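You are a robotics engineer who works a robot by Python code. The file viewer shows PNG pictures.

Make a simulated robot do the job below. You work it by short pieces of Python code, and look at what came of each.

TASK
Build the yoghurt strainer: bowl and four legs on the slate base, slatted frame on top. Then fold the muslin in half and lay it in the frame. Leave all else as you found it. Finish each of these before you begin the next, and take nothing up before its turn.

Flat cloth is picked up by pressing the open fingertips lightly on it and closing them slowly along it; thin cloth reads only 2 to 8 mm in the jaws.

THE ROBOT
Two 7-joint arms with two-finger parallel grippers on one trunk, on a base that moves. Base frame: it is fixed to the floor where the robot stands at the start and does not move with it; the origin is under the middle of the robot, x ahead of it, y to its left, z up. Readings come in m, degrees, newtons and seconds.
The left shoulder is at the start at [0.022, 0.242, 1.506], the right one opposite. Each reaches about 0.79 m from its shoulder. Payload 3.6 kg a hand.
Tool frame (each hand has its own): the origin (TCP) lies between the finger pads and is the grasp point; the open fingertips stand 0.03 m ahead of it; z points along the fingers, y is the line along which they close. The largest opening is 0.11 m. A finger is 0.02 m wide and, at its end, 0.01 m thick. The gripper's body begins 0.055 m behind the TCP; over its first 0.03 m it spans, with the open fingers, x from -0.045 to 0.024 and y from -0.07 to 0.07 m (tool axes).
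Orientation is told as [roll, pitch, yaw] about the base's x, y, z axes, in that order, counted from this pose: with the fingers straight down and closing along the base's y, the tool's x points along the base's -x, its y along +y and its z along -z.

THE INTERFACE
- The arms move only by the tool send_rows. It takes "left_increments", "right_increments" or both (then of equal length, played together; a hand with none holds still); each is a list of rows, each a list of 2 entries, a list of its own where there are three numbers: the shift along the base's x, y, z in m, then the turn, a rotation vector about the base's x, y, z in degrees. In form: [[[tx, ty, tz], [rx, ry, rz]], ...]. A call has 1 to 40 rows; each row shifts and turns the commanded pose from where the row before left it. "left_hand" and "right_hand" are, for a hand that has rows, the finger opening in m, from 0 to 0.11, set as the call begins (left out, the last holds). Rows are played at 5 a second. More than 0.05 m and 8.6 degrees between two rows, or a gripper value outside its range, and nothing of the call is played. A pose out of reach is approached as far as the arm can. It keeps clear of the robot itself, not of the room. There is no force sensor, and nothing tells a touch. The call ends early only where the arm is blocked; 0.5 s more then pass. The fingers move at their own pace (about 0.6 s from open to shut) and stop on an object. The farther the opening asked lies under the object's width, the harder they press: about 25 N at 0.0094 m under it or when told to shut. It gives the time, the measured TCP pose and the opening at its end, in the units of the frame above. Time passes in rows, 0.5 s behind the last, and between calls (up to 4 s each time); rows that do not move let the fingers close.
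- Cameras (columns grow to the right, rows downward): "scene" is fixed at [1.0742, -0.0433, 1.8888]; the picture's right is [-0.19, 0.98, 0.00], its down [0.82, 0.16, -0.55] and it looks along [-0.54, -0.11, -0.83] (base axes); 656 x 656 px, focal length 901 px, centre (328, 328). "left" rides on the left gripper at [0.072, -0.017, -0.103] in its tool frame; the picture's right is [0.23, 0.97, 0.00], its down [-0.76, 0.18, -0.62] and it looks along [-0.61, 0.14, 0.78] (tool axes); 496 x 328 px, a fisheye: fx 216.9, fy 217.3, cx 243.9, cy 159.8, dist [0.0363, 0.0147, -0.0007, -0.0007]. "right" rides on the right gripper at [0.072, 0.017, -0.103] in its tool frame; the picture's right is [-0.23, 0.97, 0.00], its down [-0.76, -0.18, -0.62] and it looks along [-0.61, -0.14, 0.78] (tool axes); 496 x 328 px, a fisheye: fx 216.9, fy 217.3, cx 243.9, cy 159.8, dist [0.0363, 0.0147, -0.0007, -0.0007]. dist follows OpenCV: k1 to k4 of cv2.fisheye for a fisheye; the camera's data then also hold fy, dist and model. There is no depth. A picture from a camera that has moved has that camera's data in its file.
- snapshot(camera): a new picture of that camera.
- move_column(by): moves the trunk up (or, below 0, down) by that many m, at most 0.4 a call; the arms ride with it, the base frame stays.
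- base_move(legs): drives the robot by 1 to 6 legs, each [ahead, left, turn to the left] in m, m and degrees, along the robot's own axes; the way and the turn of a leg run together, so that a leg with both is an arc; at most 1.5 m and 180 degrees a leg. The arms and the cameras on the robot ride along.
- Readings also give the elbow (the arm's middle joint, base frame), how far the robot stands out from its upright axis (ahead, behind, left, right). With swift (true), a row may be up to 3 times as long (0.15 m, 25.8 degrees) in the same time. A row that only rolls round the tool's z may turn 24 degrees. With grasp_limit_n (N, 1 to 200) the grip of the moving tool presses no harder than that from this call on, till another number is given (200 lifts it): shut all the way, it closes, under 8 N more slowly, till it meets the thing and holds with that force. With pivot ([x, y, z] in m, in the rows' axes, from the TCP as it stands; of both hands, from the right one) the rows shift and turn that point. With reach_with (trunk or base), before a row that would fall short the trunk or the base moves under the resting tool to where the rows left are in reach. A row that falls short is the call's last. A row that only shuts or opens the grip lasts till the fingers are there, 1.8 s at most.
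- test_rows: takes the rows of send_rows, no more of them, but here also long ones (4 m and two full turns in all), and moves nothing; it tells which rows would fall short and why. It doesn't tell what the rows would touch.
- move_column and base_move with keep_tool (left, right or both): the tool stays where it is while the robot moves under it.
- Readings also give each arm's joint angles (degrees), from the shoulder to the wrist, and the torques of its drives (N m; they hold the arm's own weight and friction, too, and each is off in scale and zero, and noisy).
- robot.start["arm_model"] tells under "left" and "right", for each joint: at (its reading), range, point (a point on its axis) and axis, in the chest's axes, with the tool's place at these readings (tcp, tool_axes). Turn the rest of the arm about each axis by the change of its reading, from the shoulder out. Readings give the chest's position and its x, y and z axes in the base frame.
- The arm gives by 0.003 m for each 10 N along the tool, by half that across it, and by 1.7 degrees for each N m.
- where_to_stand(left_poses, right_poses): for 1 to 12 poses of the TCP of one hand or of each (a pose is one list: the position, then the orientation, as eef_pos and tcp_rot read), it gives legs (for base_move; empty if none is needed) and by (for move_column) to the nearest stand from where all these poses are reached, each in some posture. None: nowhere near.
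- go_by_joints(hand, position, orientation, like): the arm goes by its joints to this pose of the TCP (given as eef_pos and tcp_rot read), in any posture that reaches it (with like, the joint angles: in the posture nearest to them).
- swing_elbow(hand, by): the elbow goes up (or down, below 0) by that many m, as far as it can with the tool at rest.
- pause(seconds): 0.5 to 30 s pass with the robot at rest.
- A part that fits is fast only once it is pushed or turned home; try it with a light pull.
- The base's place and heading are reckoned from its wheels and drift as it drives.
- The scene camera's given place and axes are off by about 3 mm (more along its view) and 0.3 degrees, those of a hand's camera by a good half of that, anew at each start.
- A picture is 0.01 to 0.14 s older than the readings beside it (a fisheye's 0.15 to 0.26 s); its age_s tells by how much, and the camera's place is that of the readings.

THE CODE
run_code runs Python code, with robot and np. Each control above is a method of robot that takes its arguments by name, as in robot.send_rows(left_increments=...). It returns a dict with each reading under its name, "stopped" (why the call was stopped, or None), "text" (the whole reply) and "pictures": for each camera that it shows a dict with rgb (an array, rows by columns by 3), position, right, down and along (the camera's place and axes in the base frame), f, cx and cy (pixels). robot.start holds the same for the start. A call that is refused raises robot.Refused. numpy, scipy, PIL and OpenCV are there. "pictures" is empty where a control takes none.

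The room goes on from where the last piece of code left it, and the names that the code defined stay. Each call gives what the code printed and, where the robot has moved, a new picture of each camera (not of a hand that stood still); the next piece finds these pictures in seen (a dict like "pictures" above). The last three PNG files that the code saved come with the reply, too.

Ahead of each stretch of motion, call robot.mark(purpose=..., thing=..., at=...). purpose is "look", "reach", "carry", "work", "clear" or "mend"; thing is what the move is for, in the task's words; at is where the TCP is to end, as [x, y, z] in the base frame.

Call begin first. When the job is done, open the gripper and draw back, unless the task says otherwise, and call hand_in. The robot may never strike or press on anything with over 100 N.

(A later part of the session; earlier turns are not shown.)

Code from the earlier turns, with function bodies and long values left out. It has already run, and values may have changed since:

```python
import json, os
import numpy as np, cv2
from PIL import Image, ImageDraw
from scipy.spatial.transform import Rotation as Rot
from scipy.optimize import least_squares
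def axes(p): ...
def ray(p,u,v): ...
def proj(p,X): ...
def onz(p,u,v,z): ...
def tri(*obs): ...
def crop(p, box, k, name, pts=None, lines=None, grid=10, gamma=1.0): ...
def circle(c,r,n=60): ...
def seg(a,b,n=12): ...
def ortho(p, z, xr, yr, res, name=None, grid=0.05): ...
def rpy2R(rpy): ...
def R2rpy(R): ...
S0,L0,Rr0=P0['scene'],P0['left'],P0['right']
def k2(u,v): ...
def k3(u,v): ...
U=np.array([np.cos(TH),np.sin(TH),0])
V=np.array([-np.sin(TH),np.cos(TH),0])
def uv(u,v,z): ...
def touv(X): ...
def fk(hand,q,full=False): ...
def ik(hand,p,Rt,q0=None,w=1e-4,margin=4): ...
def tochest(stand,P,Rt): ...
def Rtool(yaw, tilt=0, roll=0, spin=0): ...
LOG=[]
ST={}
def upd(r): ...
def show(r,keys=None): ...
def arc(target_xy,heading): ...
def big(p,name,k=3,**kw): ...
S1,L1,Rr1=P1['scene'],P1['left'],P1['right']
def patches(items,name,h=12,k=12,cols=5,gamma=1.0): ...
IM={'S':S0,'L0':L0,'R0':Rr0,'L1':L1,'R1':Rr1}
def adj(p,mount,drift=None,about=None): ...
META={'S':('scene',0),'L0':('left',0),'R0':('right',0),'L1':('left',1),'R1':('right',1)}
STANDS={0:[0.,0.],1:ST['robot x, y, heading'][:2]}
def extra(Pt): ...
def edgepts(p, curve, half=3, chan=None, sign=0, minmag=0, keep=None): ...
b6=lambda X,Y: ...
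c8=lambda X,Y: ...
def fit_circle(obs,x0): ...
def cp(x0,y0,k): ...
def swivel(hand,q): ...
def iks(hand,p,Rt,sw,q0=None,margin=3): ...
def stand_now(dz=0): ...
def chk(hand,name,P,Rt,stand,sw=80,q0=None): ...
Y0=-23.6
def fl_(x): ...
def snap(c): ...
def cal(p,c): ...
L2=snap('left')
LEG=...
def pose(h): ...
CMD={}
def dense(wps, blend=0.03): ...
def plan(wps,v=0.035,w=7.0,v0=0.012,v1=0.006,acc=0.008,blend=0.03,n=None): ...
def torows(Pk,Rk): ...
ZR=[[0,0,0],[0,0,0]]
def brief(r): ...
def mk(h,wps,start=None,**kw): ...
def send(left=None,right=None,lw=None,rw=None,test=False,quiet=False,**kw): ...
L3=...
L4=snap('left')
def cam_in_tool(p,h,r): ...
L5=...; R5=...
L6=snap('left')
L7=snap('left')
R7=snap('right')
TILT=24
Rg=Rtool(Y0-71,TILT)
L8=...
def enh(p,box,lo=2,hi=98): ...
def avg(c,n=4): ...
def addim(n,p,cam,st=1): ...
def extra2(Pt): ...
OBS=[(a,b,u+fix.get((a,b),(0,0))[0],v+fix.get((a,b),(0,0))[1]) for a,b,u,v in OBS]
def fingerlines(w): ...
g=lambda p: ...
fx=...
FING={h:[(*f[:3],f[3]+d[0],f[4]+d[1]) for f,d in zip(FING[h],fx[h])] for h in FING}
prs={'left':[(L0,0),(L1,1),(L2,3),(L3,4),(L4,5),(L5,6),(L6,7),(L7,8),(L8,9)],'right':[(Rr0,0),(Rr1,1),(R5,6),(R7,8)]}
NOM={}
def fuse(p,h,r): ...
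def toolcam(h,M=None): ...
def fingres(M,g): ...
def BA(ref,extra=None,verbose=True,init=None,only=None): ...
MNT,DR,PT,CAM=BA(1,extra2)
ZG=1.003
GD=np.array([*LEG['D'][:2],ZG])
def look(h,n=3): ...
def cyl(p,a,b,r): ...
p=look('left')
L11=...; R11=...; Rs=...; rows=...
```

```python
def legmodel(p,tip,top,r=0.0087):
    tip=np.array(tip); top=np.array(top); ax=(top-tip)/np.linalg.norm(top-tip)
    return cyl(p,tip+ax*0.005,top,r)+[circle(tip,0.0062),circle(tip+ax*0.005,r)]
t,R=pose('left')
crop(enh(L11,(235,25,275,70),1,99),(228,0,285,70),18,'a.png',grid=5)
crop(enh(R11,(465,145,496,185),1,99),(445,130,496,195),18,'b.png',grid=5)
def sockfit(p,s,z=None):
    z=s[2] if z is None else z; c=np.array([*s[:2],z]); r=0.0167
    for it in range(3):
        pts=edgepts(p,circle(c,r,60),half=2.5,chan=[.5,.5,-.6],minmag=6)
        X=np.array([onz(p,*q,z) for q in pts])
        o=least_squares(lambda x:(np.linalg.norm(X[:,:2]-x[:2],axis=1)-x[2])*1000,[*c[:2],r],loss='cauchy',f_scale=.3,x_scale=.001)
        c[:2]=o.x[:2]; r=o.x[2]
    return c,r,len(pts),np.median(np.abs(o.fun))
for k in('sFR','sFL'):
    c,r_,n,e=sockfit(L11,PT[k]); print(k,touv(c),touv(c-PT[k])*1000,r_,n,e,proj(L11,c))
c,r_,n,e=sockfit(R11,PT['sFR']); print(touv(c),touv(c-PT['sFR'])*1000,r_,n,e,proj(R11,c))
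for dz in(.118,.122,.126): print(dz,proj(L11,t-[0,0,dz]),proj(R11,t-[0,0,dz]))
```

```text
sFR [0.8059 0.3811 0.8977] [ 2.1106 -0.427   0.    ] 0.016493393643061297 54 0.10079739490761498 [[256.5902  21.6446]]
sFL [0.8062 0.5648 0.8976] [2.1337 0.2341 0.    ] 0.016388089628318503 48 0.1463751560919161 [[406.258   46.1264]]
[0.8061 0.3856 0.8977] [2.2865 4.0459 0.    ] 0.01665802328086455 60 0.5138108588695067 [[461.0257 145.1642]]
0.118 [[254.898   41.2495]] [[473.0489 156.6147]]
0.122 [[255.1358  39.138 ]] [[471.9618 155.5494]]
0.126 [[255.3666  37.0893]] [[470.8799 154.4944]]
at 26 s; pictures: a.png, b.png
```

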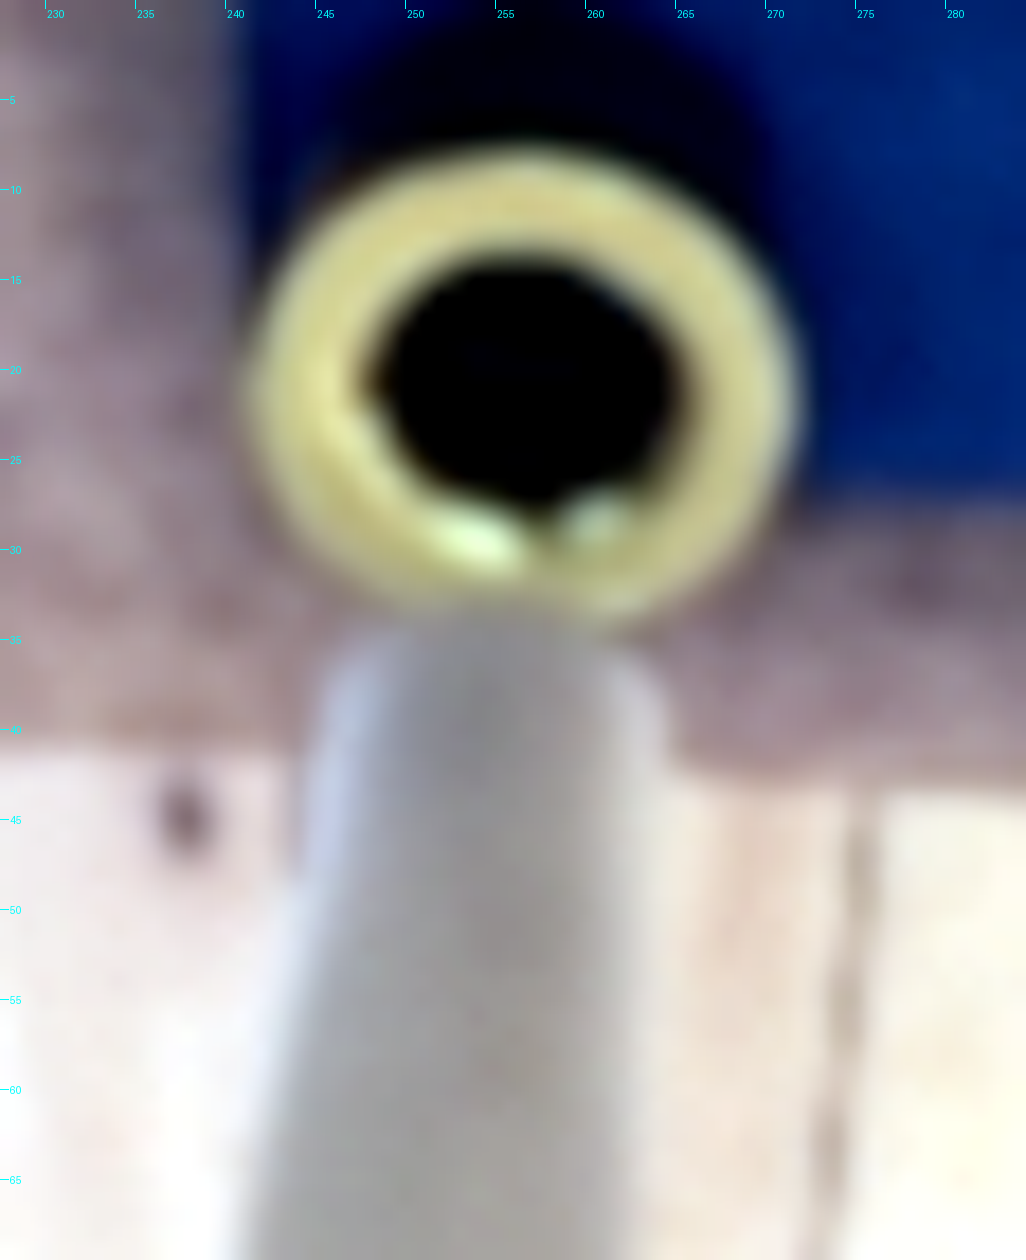

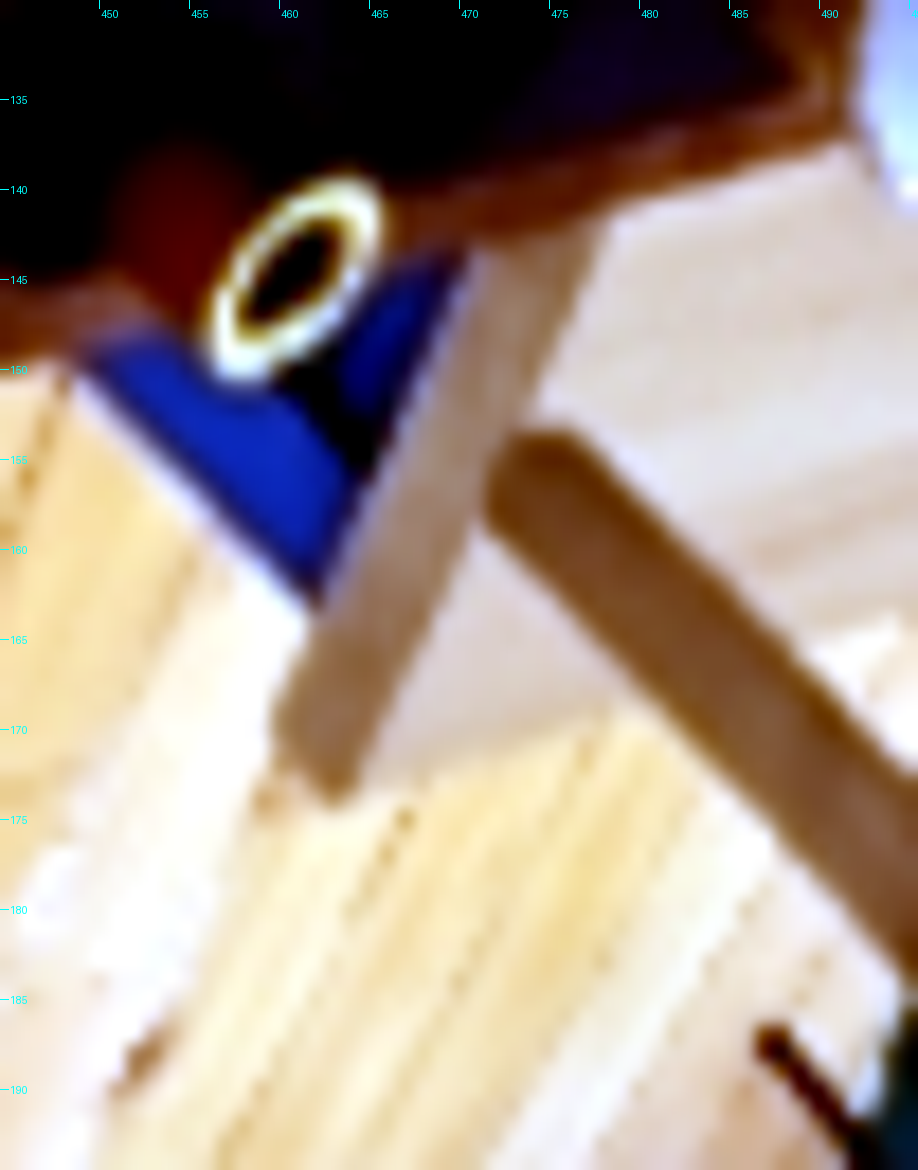

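```python
T1=np.array([*PT['sFR'][:2],1.0225])+0.0023*U-0.0006*V
r=send(mk('left',[(T1,Rs)],v=0.015,v0=0.008,v1=0.004,acc=0.004))
L12=look('left'); R12=look('right'); t,R=pose('left')
c,r_,n,e=sockfit(L12,PT['sFL']); print(touv(c-PT['sFL'])*1000,r_,n,e)
sF=PT['sFR']+(c-PT['sFL'])
crop(L12,(225,10,290,80),16,'a.png',grid=5,gamma=.8)
crop(L12,(225,10,290,80),16,'c.png',grid=5,gamma=.8,lines=[circle(sF,0.0165),circle(sF,0.0115)]+legmodel(L12,t-[0,0,.122],t))
crop(R12,(445,125,496,185),18,'b.png',grid=5)
```

```text
t 27.4 stopped: None
  ! left joints allow a turn about the tool's z of: [220.0, -120.0]
left uvz [0.8043 0.3819 1.0231] rot [-0.1, -23.6, -36.6] w 0.0172 dev mm [-1.9  1.   0.6] deg [ 0.2  0.4 -0. ] 
    q [75.7, 9.5, -69.7, 48.6, 78.8, -81.3, 48.7] tq [20.63, -1.61, 4.44, 1.07, -0.27, 0.37, -0.1] elbow [0.48 0.55 1.21] sw 68
right uvz [ 0.5502 -0.0987  1.1078] rot [0.1, 0.1, -24.4] w 0.1104  
    q [68.6, 68.9, -58.6, 107.4, 127.1, -124.2, 78.8] tq [10.29, 5.11, 6.51, 1.11, -0.05, 0.17, 0.0] elbow [ 0.3  -0.24  1.25] sw 77
[1.4319 2.7323 0.    ] 0.016145616999575976 46 0.14522546418580495
at 27 s; pictures: scene, left, a.png, c.png, b.png
```

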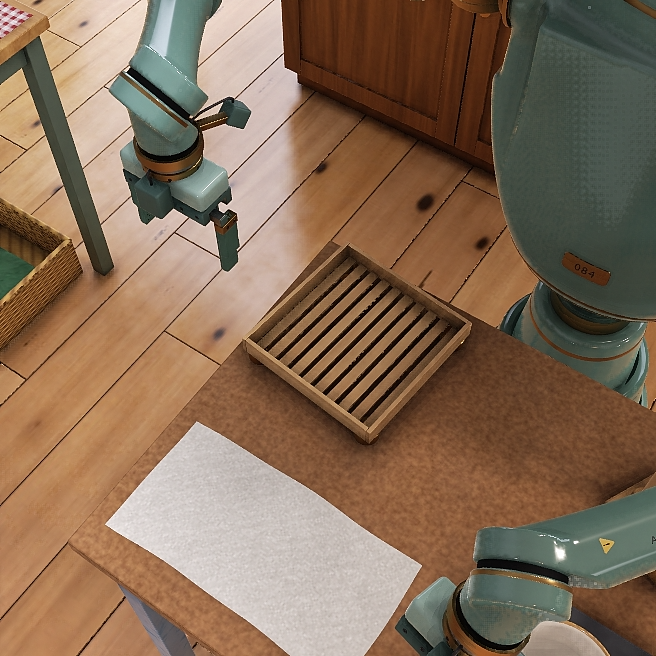

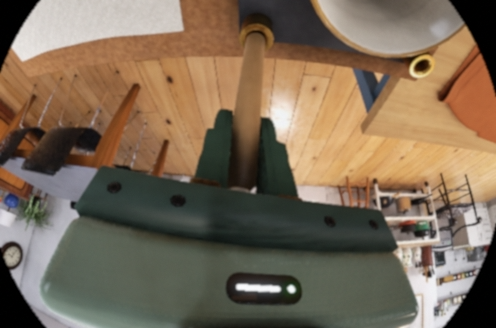

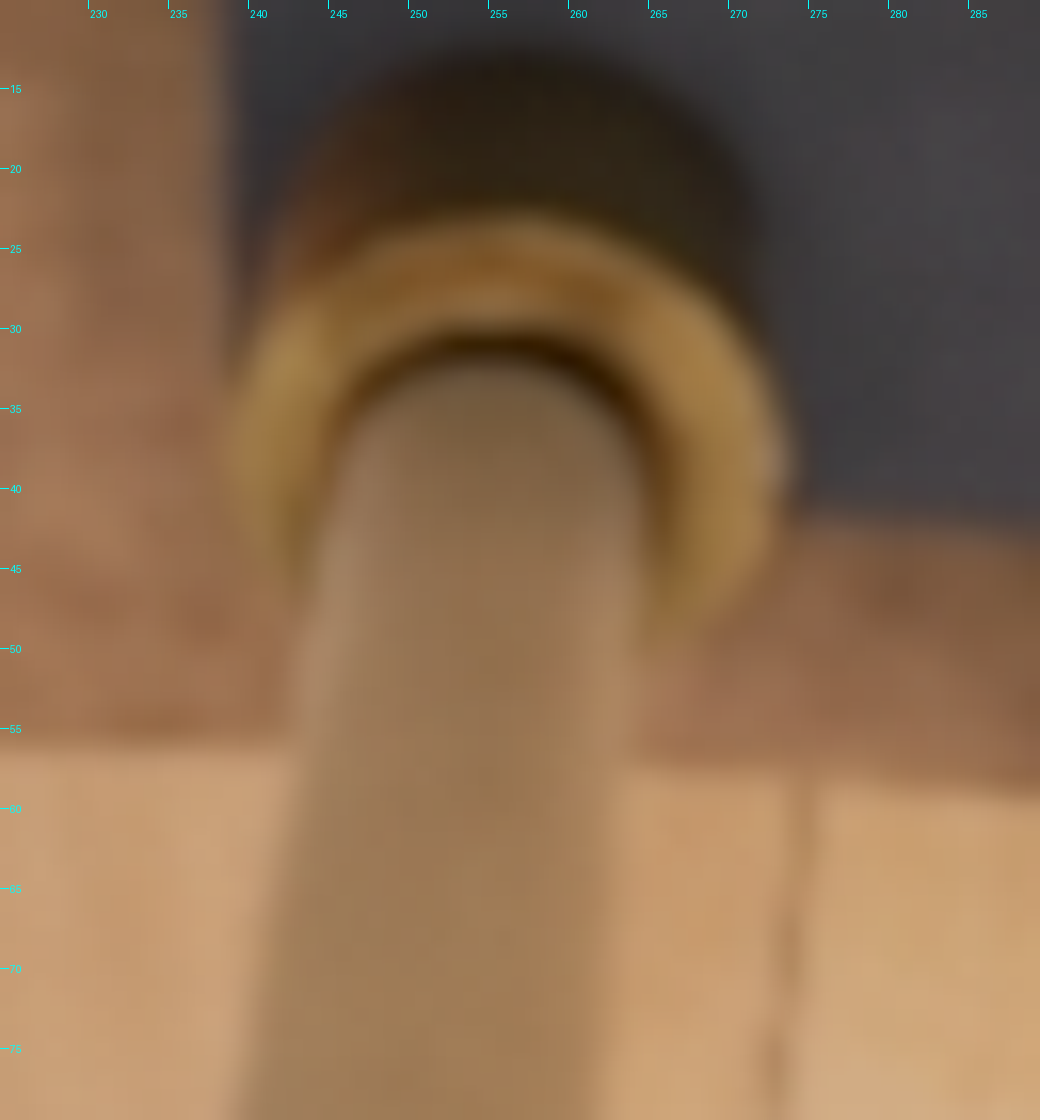

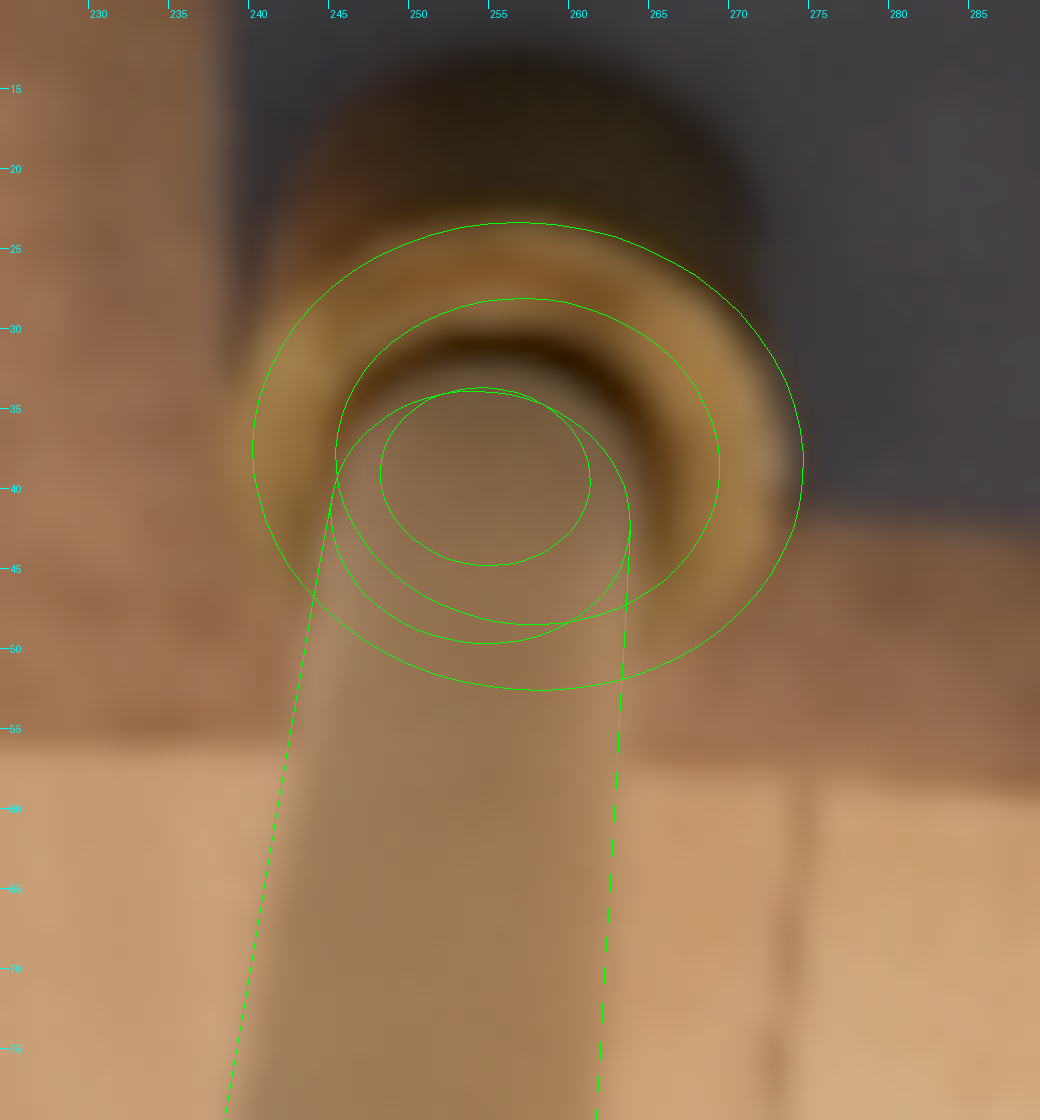

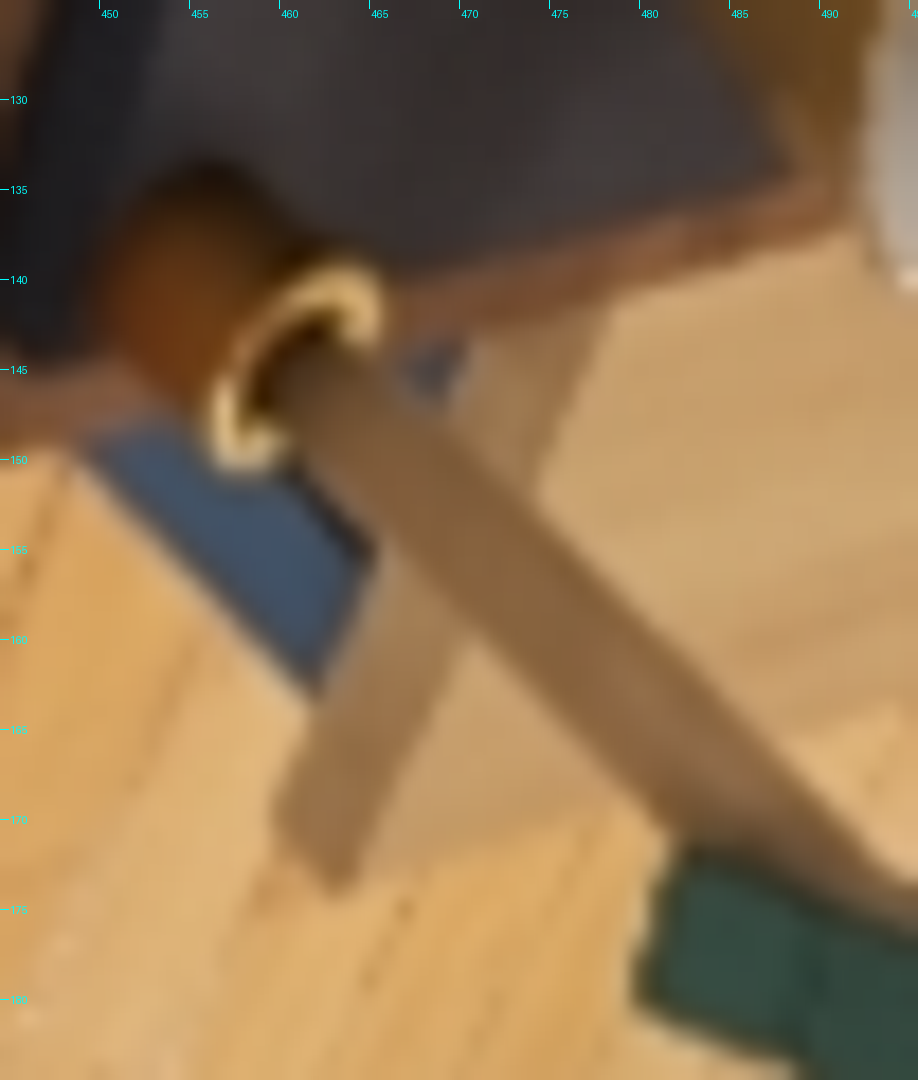

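```python
def jac(h):
    q=np.array(ST[h+'_joint angles']); p0,R_=fk(h,q); J=np.zeros((6,7)); C=np.array(ST['chest axes']).T
    for i in range(7):
        d=np.zeros(7); d[i]=0.01; p1,R1=fk(h,q+d)
        J[:3,i]=C@(p1-p0)/np.radians(.01); J[3:,i]=C@Rot.from_matrix(R1@R_.T).as_rotvec()/np.radians(.01)
    return J
def force(h,tq0):
    d=np.array(ST[h+'_joint torques'])-tq0; J=jac(h)
    w=np.array([1,1,1,1,3,3,3.]); F=np.linalg.lstsq(J[:3].T*w[:,None],d*w,rcond=None)[0]; return touv(F).round(1)
print(np.array(ST['chest axes']),jac('left')[2])
tq0=np.array(ST['left_joint torques'])
T2=T1+0.0007*V+0.0002*U; T2[2]=0.990
robot.mark(purpose='work',thing='first leg',at=fl_(T2))
r=send(mk('left',[(T2,Rs)],v=0.007,v0=0.004,v1=0.003,acc=0.003)); print('F',force('left',tq0))
L13=look('left'); R13=look('right')
crop(L13,(200,0,320,200),6,'a.png',gamma=.8)
crop(R13,(440,120,496,190),14,'b.png',grid=5)
```

```text
[[ 0.9079 -0.4137 -0.0677]
 [ 0.4146  0.91    0.0002]
 [ 0.0616 -0.0282  0.9977]] [ 0.6237 -0.0434  0.2334  0.1498 -0.0301  0.0441 -0.    ]
t 28.9 stopped: None
  ! left joints allow a turn about the tool's z of: [210.0, -130.0]
left uvz [0.8049 0.3807 0.9963] rot [0.3, -24.0, -36.8] w 0.0172 dev mm [-1.4 -0.9  6.3] deg [ 0.2 -0.2 -0.1] 
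    q [73.6, 7.7, -70.2, 44.5, 75.8, -76.6, 45.7] tq [14.47, -2.57, 1.93, -0.84, 0.15, 0.15, -0.11] elbow [0.48 0.54 1.2 ] sw 68
right uvz [ 0.55   -0.0991  1.1066] rot [0.1, 0.0, -24.4] w 0.1104  
    q [68.5, 68.9, -58.6, 107.4, 127.0, -124.1, 78.8] tq [9.82, 4.74, 6.69, 1.17, -0.1, 0.3, -0.02] elbow [ 0.3  -0.24  1.25] sw 77
F [  1.5  -1.7 -11.1]
at 29 s; pictures: scene, left, a.png, b.png
```

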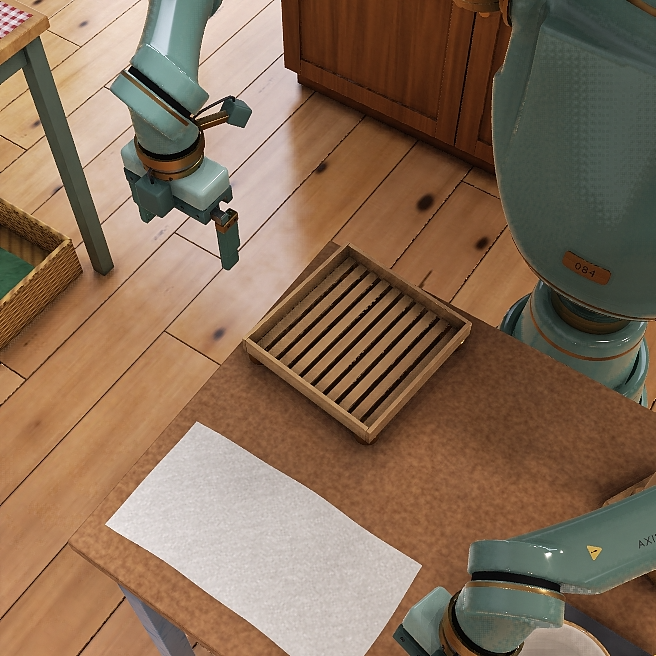

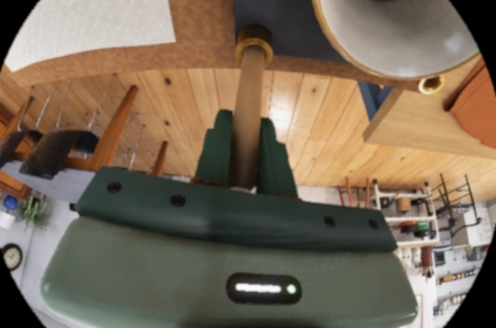

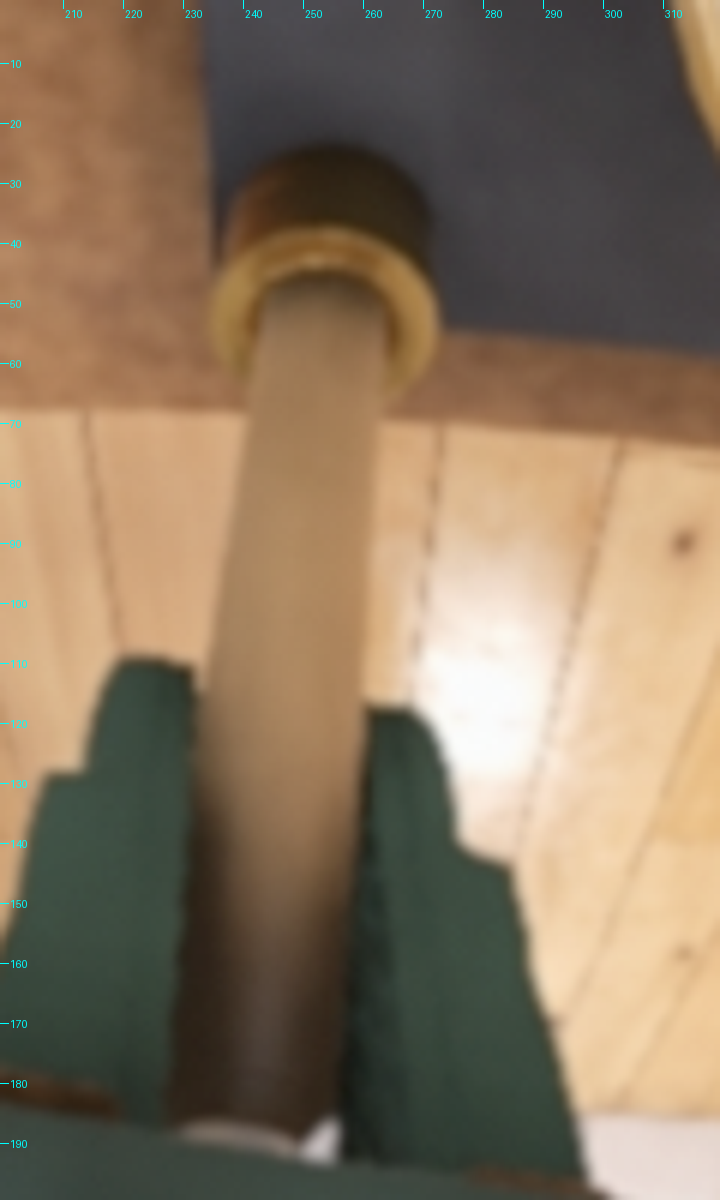

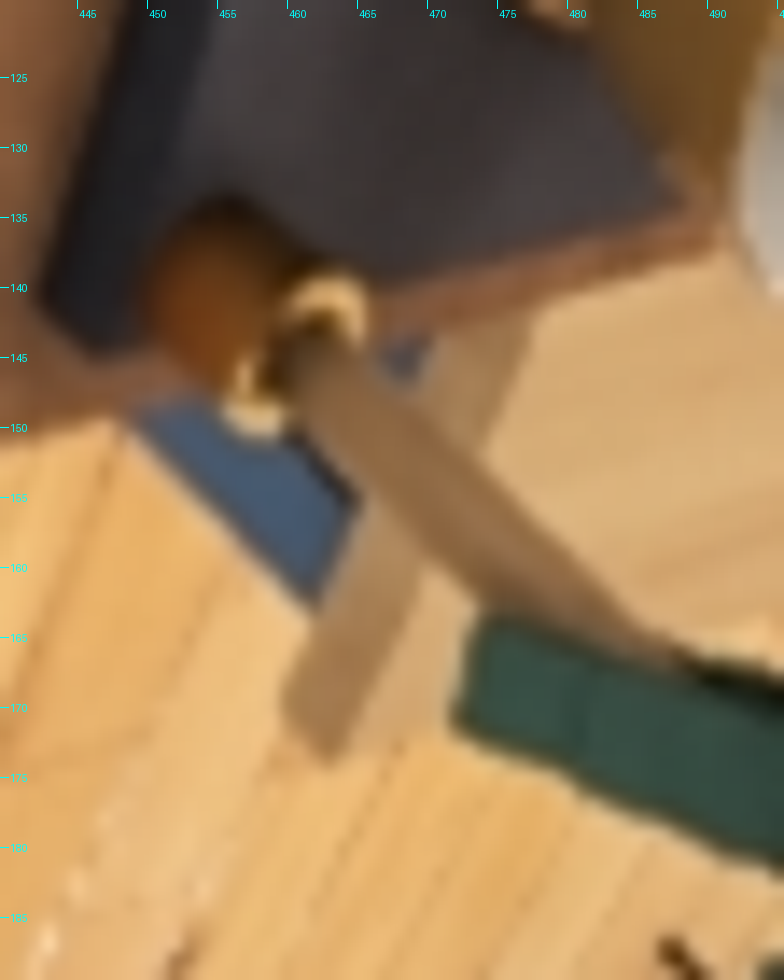

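```python
T3=T2.copy(); T3[2]=0.981
robot.mark(purpose='work',thing='first leg',at=fl_(T3))
r=send(mk('left',[(T3,Rs)],v=0.004,v0=0.004,v1=0.003,acc=0.003)); print('F',force('left',tq0))
L14=look('left')
def side(ps,box,k,name,**kw):
    ims=[crop(p,box,k,'x.png',**kw) for p in ps]; o=Image.new('RGB',(sum(i.width for i in ims),ims[0].height))
    for j,i in enumerate(ims): o.paste(i,(j*i.width,0))
    o.save(name); os.remove('x.png')
side([L13,L14],(205,10,305,200),7,'a.png',gamma=.8)
```

```text
t 29.8 stopped: None
  ! left joints allow a turn about the tool's z of: [210.0, -130.0]
left uvz [0.8064 0.3812 0.9907] rot [0.2, -24.5, -36.8] w 0.0172 dev mm [ 0.1 -0.4  9.7] deg [-0.2 -0.5 -0.1] 
    q [73.2, 7.5, -70.1, 43.8, 75.2, -75.3, 44.9] tq [8.86, -2.03, -0.1, -2.09, 0.43, -0.43, -0.08] elbow [0.48 0.54 1.19] sw 68
right uvz [ 0.5494 -0.0991  1.1065] rot [0.1, 0.0, -24.4] w 0.1104  
    q [68.5, 68.9, -58.6, 107.4, 127.0, -124.1, 78.8] tq [10.75, 5.08, 6.67, 1.21, -0.03, 0.08, 0.06] elbow [ 0.3  -0.24  1.25] sw 77
F [  0.2  -1.3 -19.4]
at 30 s; pictures: scene, left, a.png
```

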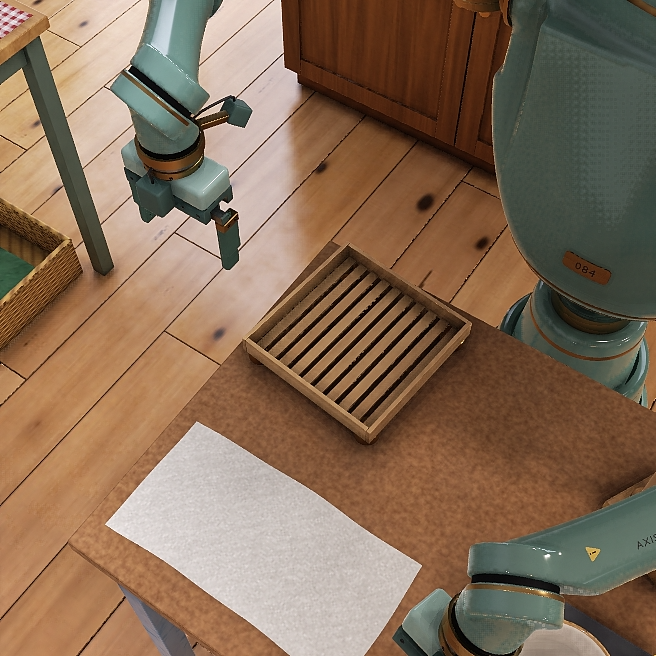

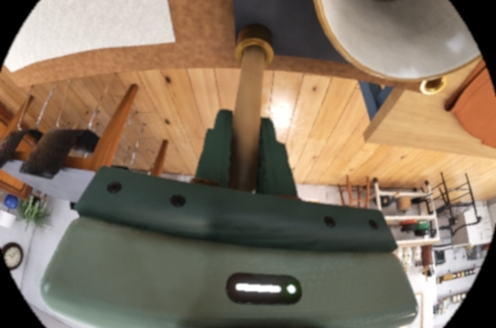

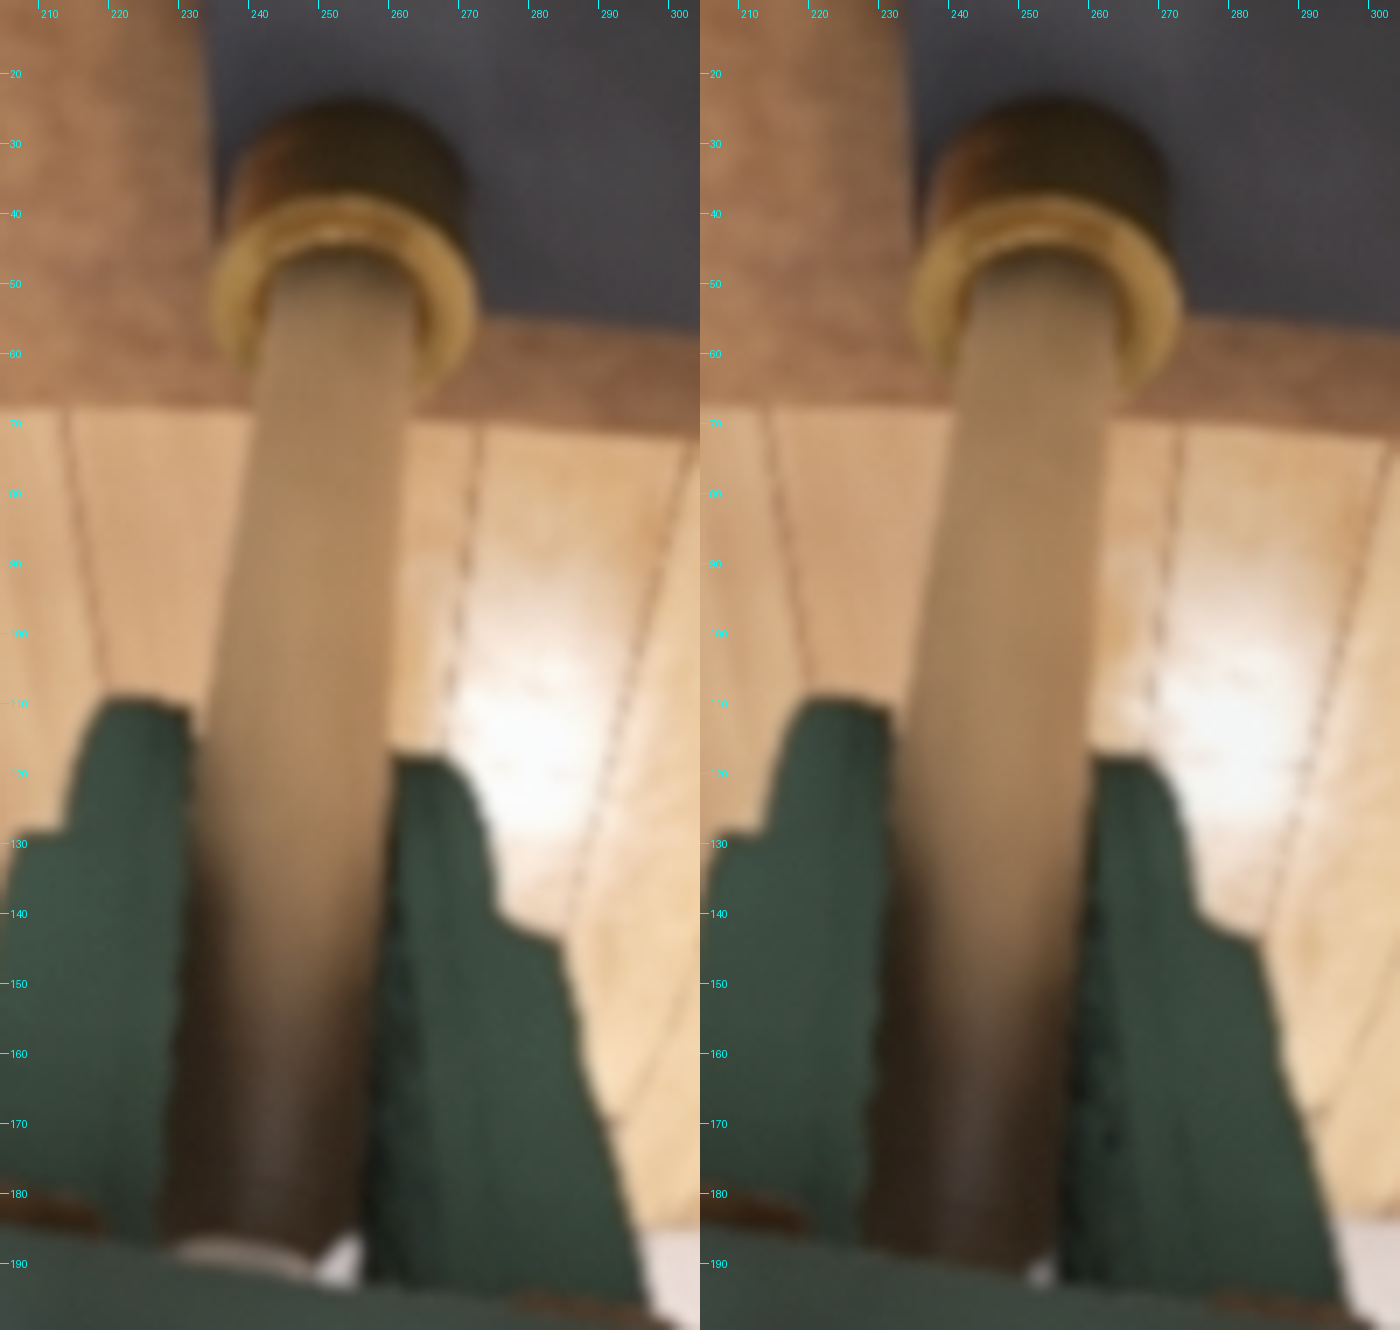

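```python
T4=T2.copy(); T4[2]=0.9950
robot.mark(purpose='work',thing='first leg',at=fl_(T4))
r=send(mk('left',[(T4,Rs)],v=0.005,v0=0.005,v1=0.003,acc=0.003)); print('F',force('left',tq0))
L15=look('left')
side([L14,L15],(205,10,305,200),7,'a.png',gamma=.8)
```

```text
t 31.5 stopped: None
  ! left joints allow a turn about the tool's z of: [210.0, -130.0]
left uvz [0.8071 0.3829 0.9954] rot [-0.3, -24.1, -36.6] w 0.0172 dev mm [0.8 1.2 0.4] deg [-0.3  0.1 -0.1] 
    q [73.4, 8.0, -69.5, 44.6, 76.0, -76.4, 45.2] tq [20.1, -0.18, 3.63, 0.22, -0.81, -0.01, -0.21] elbow [0.48 0.55 1.2 ] sw 67
right uvz [ 0.5506 -0.0996  1.1074] rot [0.1, 0.0, -24.5] w 0.1104  
    q [68.6, 69.0, -58.6, 107.4, 127.1, -124.2, 78.8] tq [9.96, 4.72, 6.56, 1.25, -0.08, 0.21, 0.01] elbow [ 0.3  -0.24  1.25] sw 77
F [ 1.   2.3 -1.4]
at 32 s; pictures: scene, left, a.png
```

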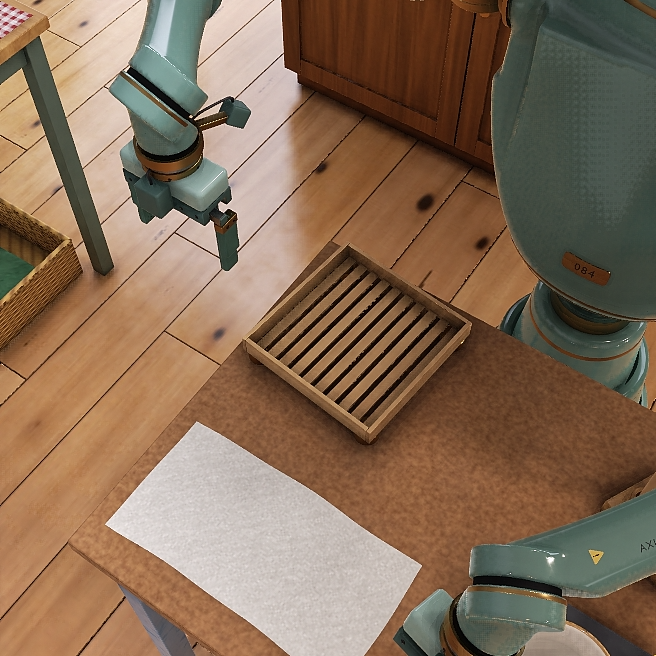

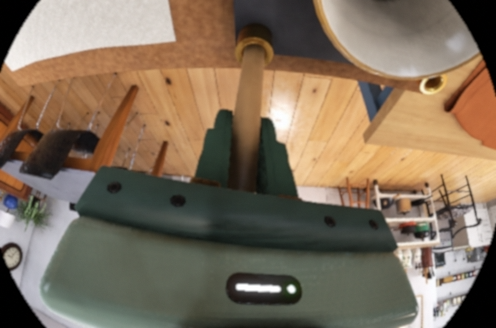

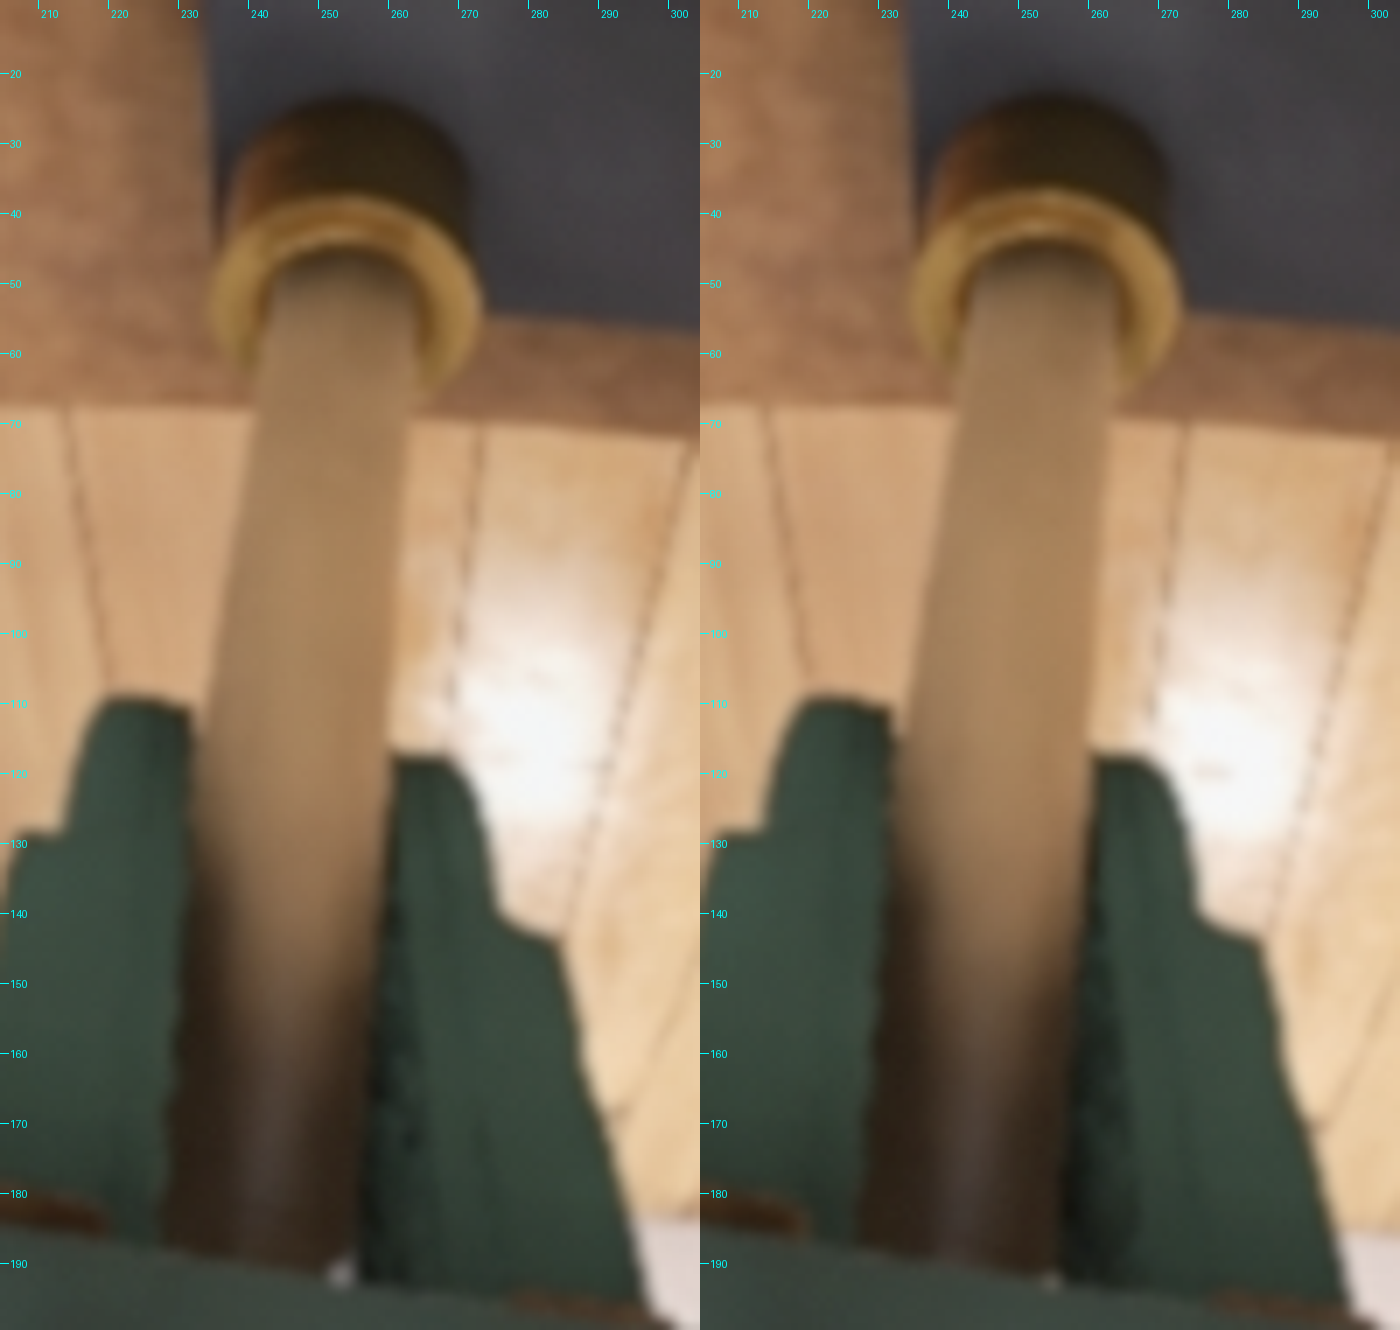

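```python
T4[2]=1.001
robot.mark(purpose='work',thing='first leg',at=fl_(T4))
r=send(mk('left',[(T4,Rs)],v=0.004,v0=0.004,v1=0.003,acc=0.003)); print('F',force('left',tq0))
L16=look('left')
side([L15,L16],(205,10,305,200),7,'a.png',gamma=.8)
```

```text
t 32.3 stopped: None
  ! left joints allow a turn about the tool's z of: [220.0, -130.0]
left uvz [0.8064 0.3822 0.999 ] rot [-0.2, -24.1, -36.6] w 0.0172 dev mm [ 0.1  0.6 -2. ] deg [-0.2  0.  -0.1] 
    q [73.7, 8.3, -69.4, 45.4, 76.2, -77.4, 45.9] tq [21.94, -0.95, 4.16, 0.11, -0.7, -0.1, -0.22] elbow [0.48 0.54 1.2 ] sw 67
right uvz [ 0.5509 -0.0993  1.1073] rot [0.0, 0.1, -24.4] w 0.1104  
    q [68.6, 68.9, -58.6, 107.4, 127.1, -124.2, 78.8] tq [10.21, 5.18, 6.51, 1.2, -0.05, 0.17, 0.01] elbow [ 0.3  -0.24  1.25] sw 77
F [-1.3  2.5  2.3]
at 32 s; pictures: scene, left, a.png
```

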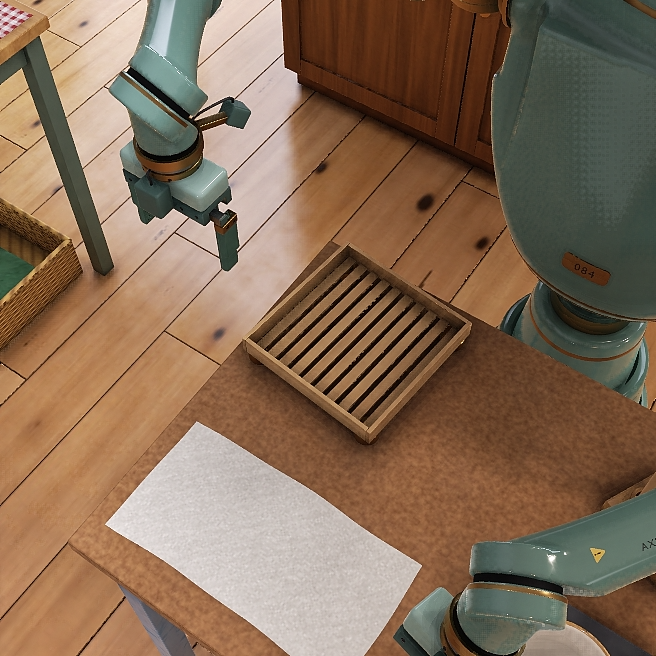

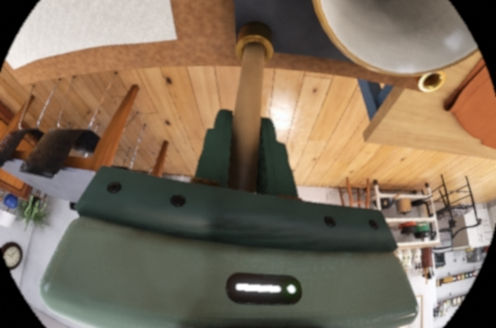

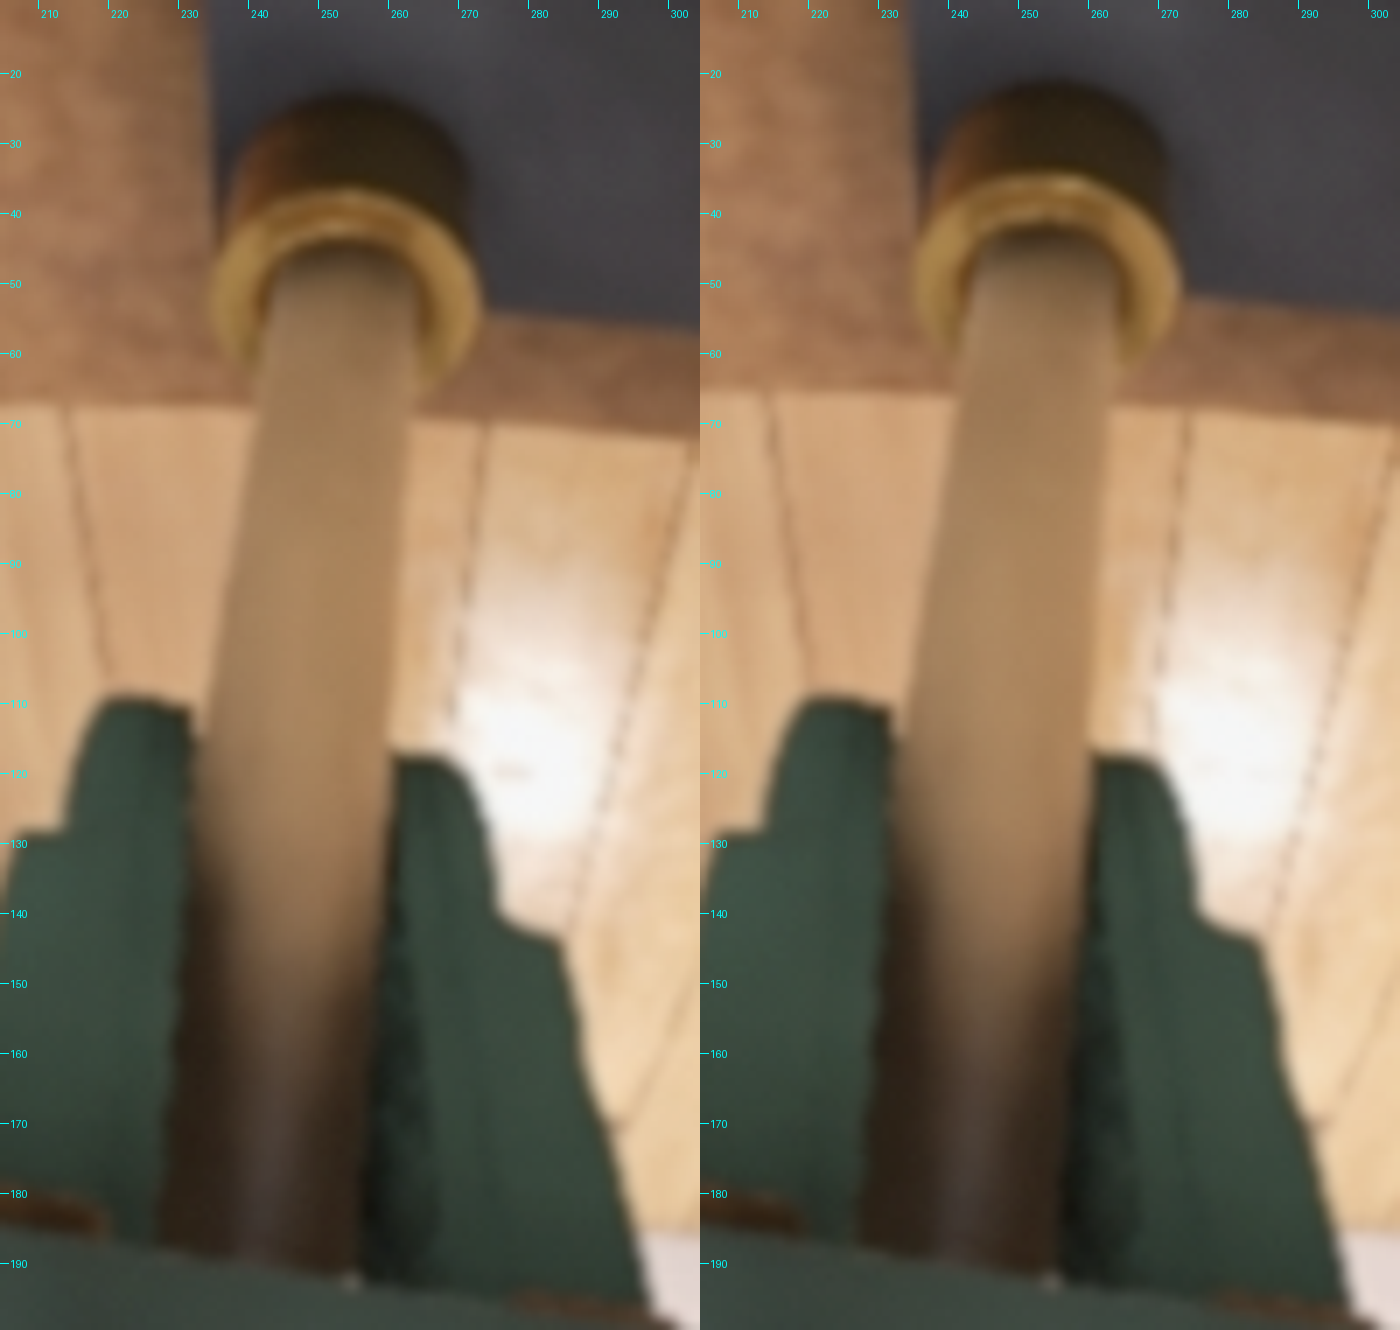

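```python
def atz(P,z): Q=np.array(P,float).copy(); Q[2]=z; return Q
send(mk('left',[(atz(T2,0.936),Rs)],v=0.02),test=True)
robot.mark(purpose='mend',thing='first leg',at=fl_(atz(T2,1.028)))
r=send(mk('left',[(atz(T2,1.028),Rs)],v=0.008,v0=0.004,v1=0.004,acc=0.003)); print('F',force('left',tq0))
L17=look('left')
side([L12,L17],(205,10,305,200),7,'a.png',gamma=.8)
```

```text
every row is in reach
t 33.6 stopped: None
  ! left joints allow a turn about the tool's z of: [220.0, -120.0]
left uvz [0.8053 0.3822 1.0277] rot [0.2, -23.9, -36.7] w 0.0172 dev mm [-1.   0.5 -0.3] deg [ 0.2 -0.  -0. ] 
    q [75.6, 9.5, -68.5, 49.0, 77.9, -82.3, 48.9] tq [20.91, -2.14, 4.59, 0.5, -0.22, 0.33, -0.15] elbow [0.48 0.55 1.21] sw 67
right uvz [ 0.5508 -0.0991  1.1074] rot [0.0, 0.1, -24.4] w 0.1104  
    q [68.6, 68.9, -58.6, 107.4, 127.1, -124.2, 78.8] tq [10.28, 5.25, 6.54, 1.12, -0.07, 0.17, 0.02] elbow [ 0.3  -0.24  1.25] sw 77
F [-0.2 -0.1  0.3]
at 34 s; pictures: scene, left, a.png
```

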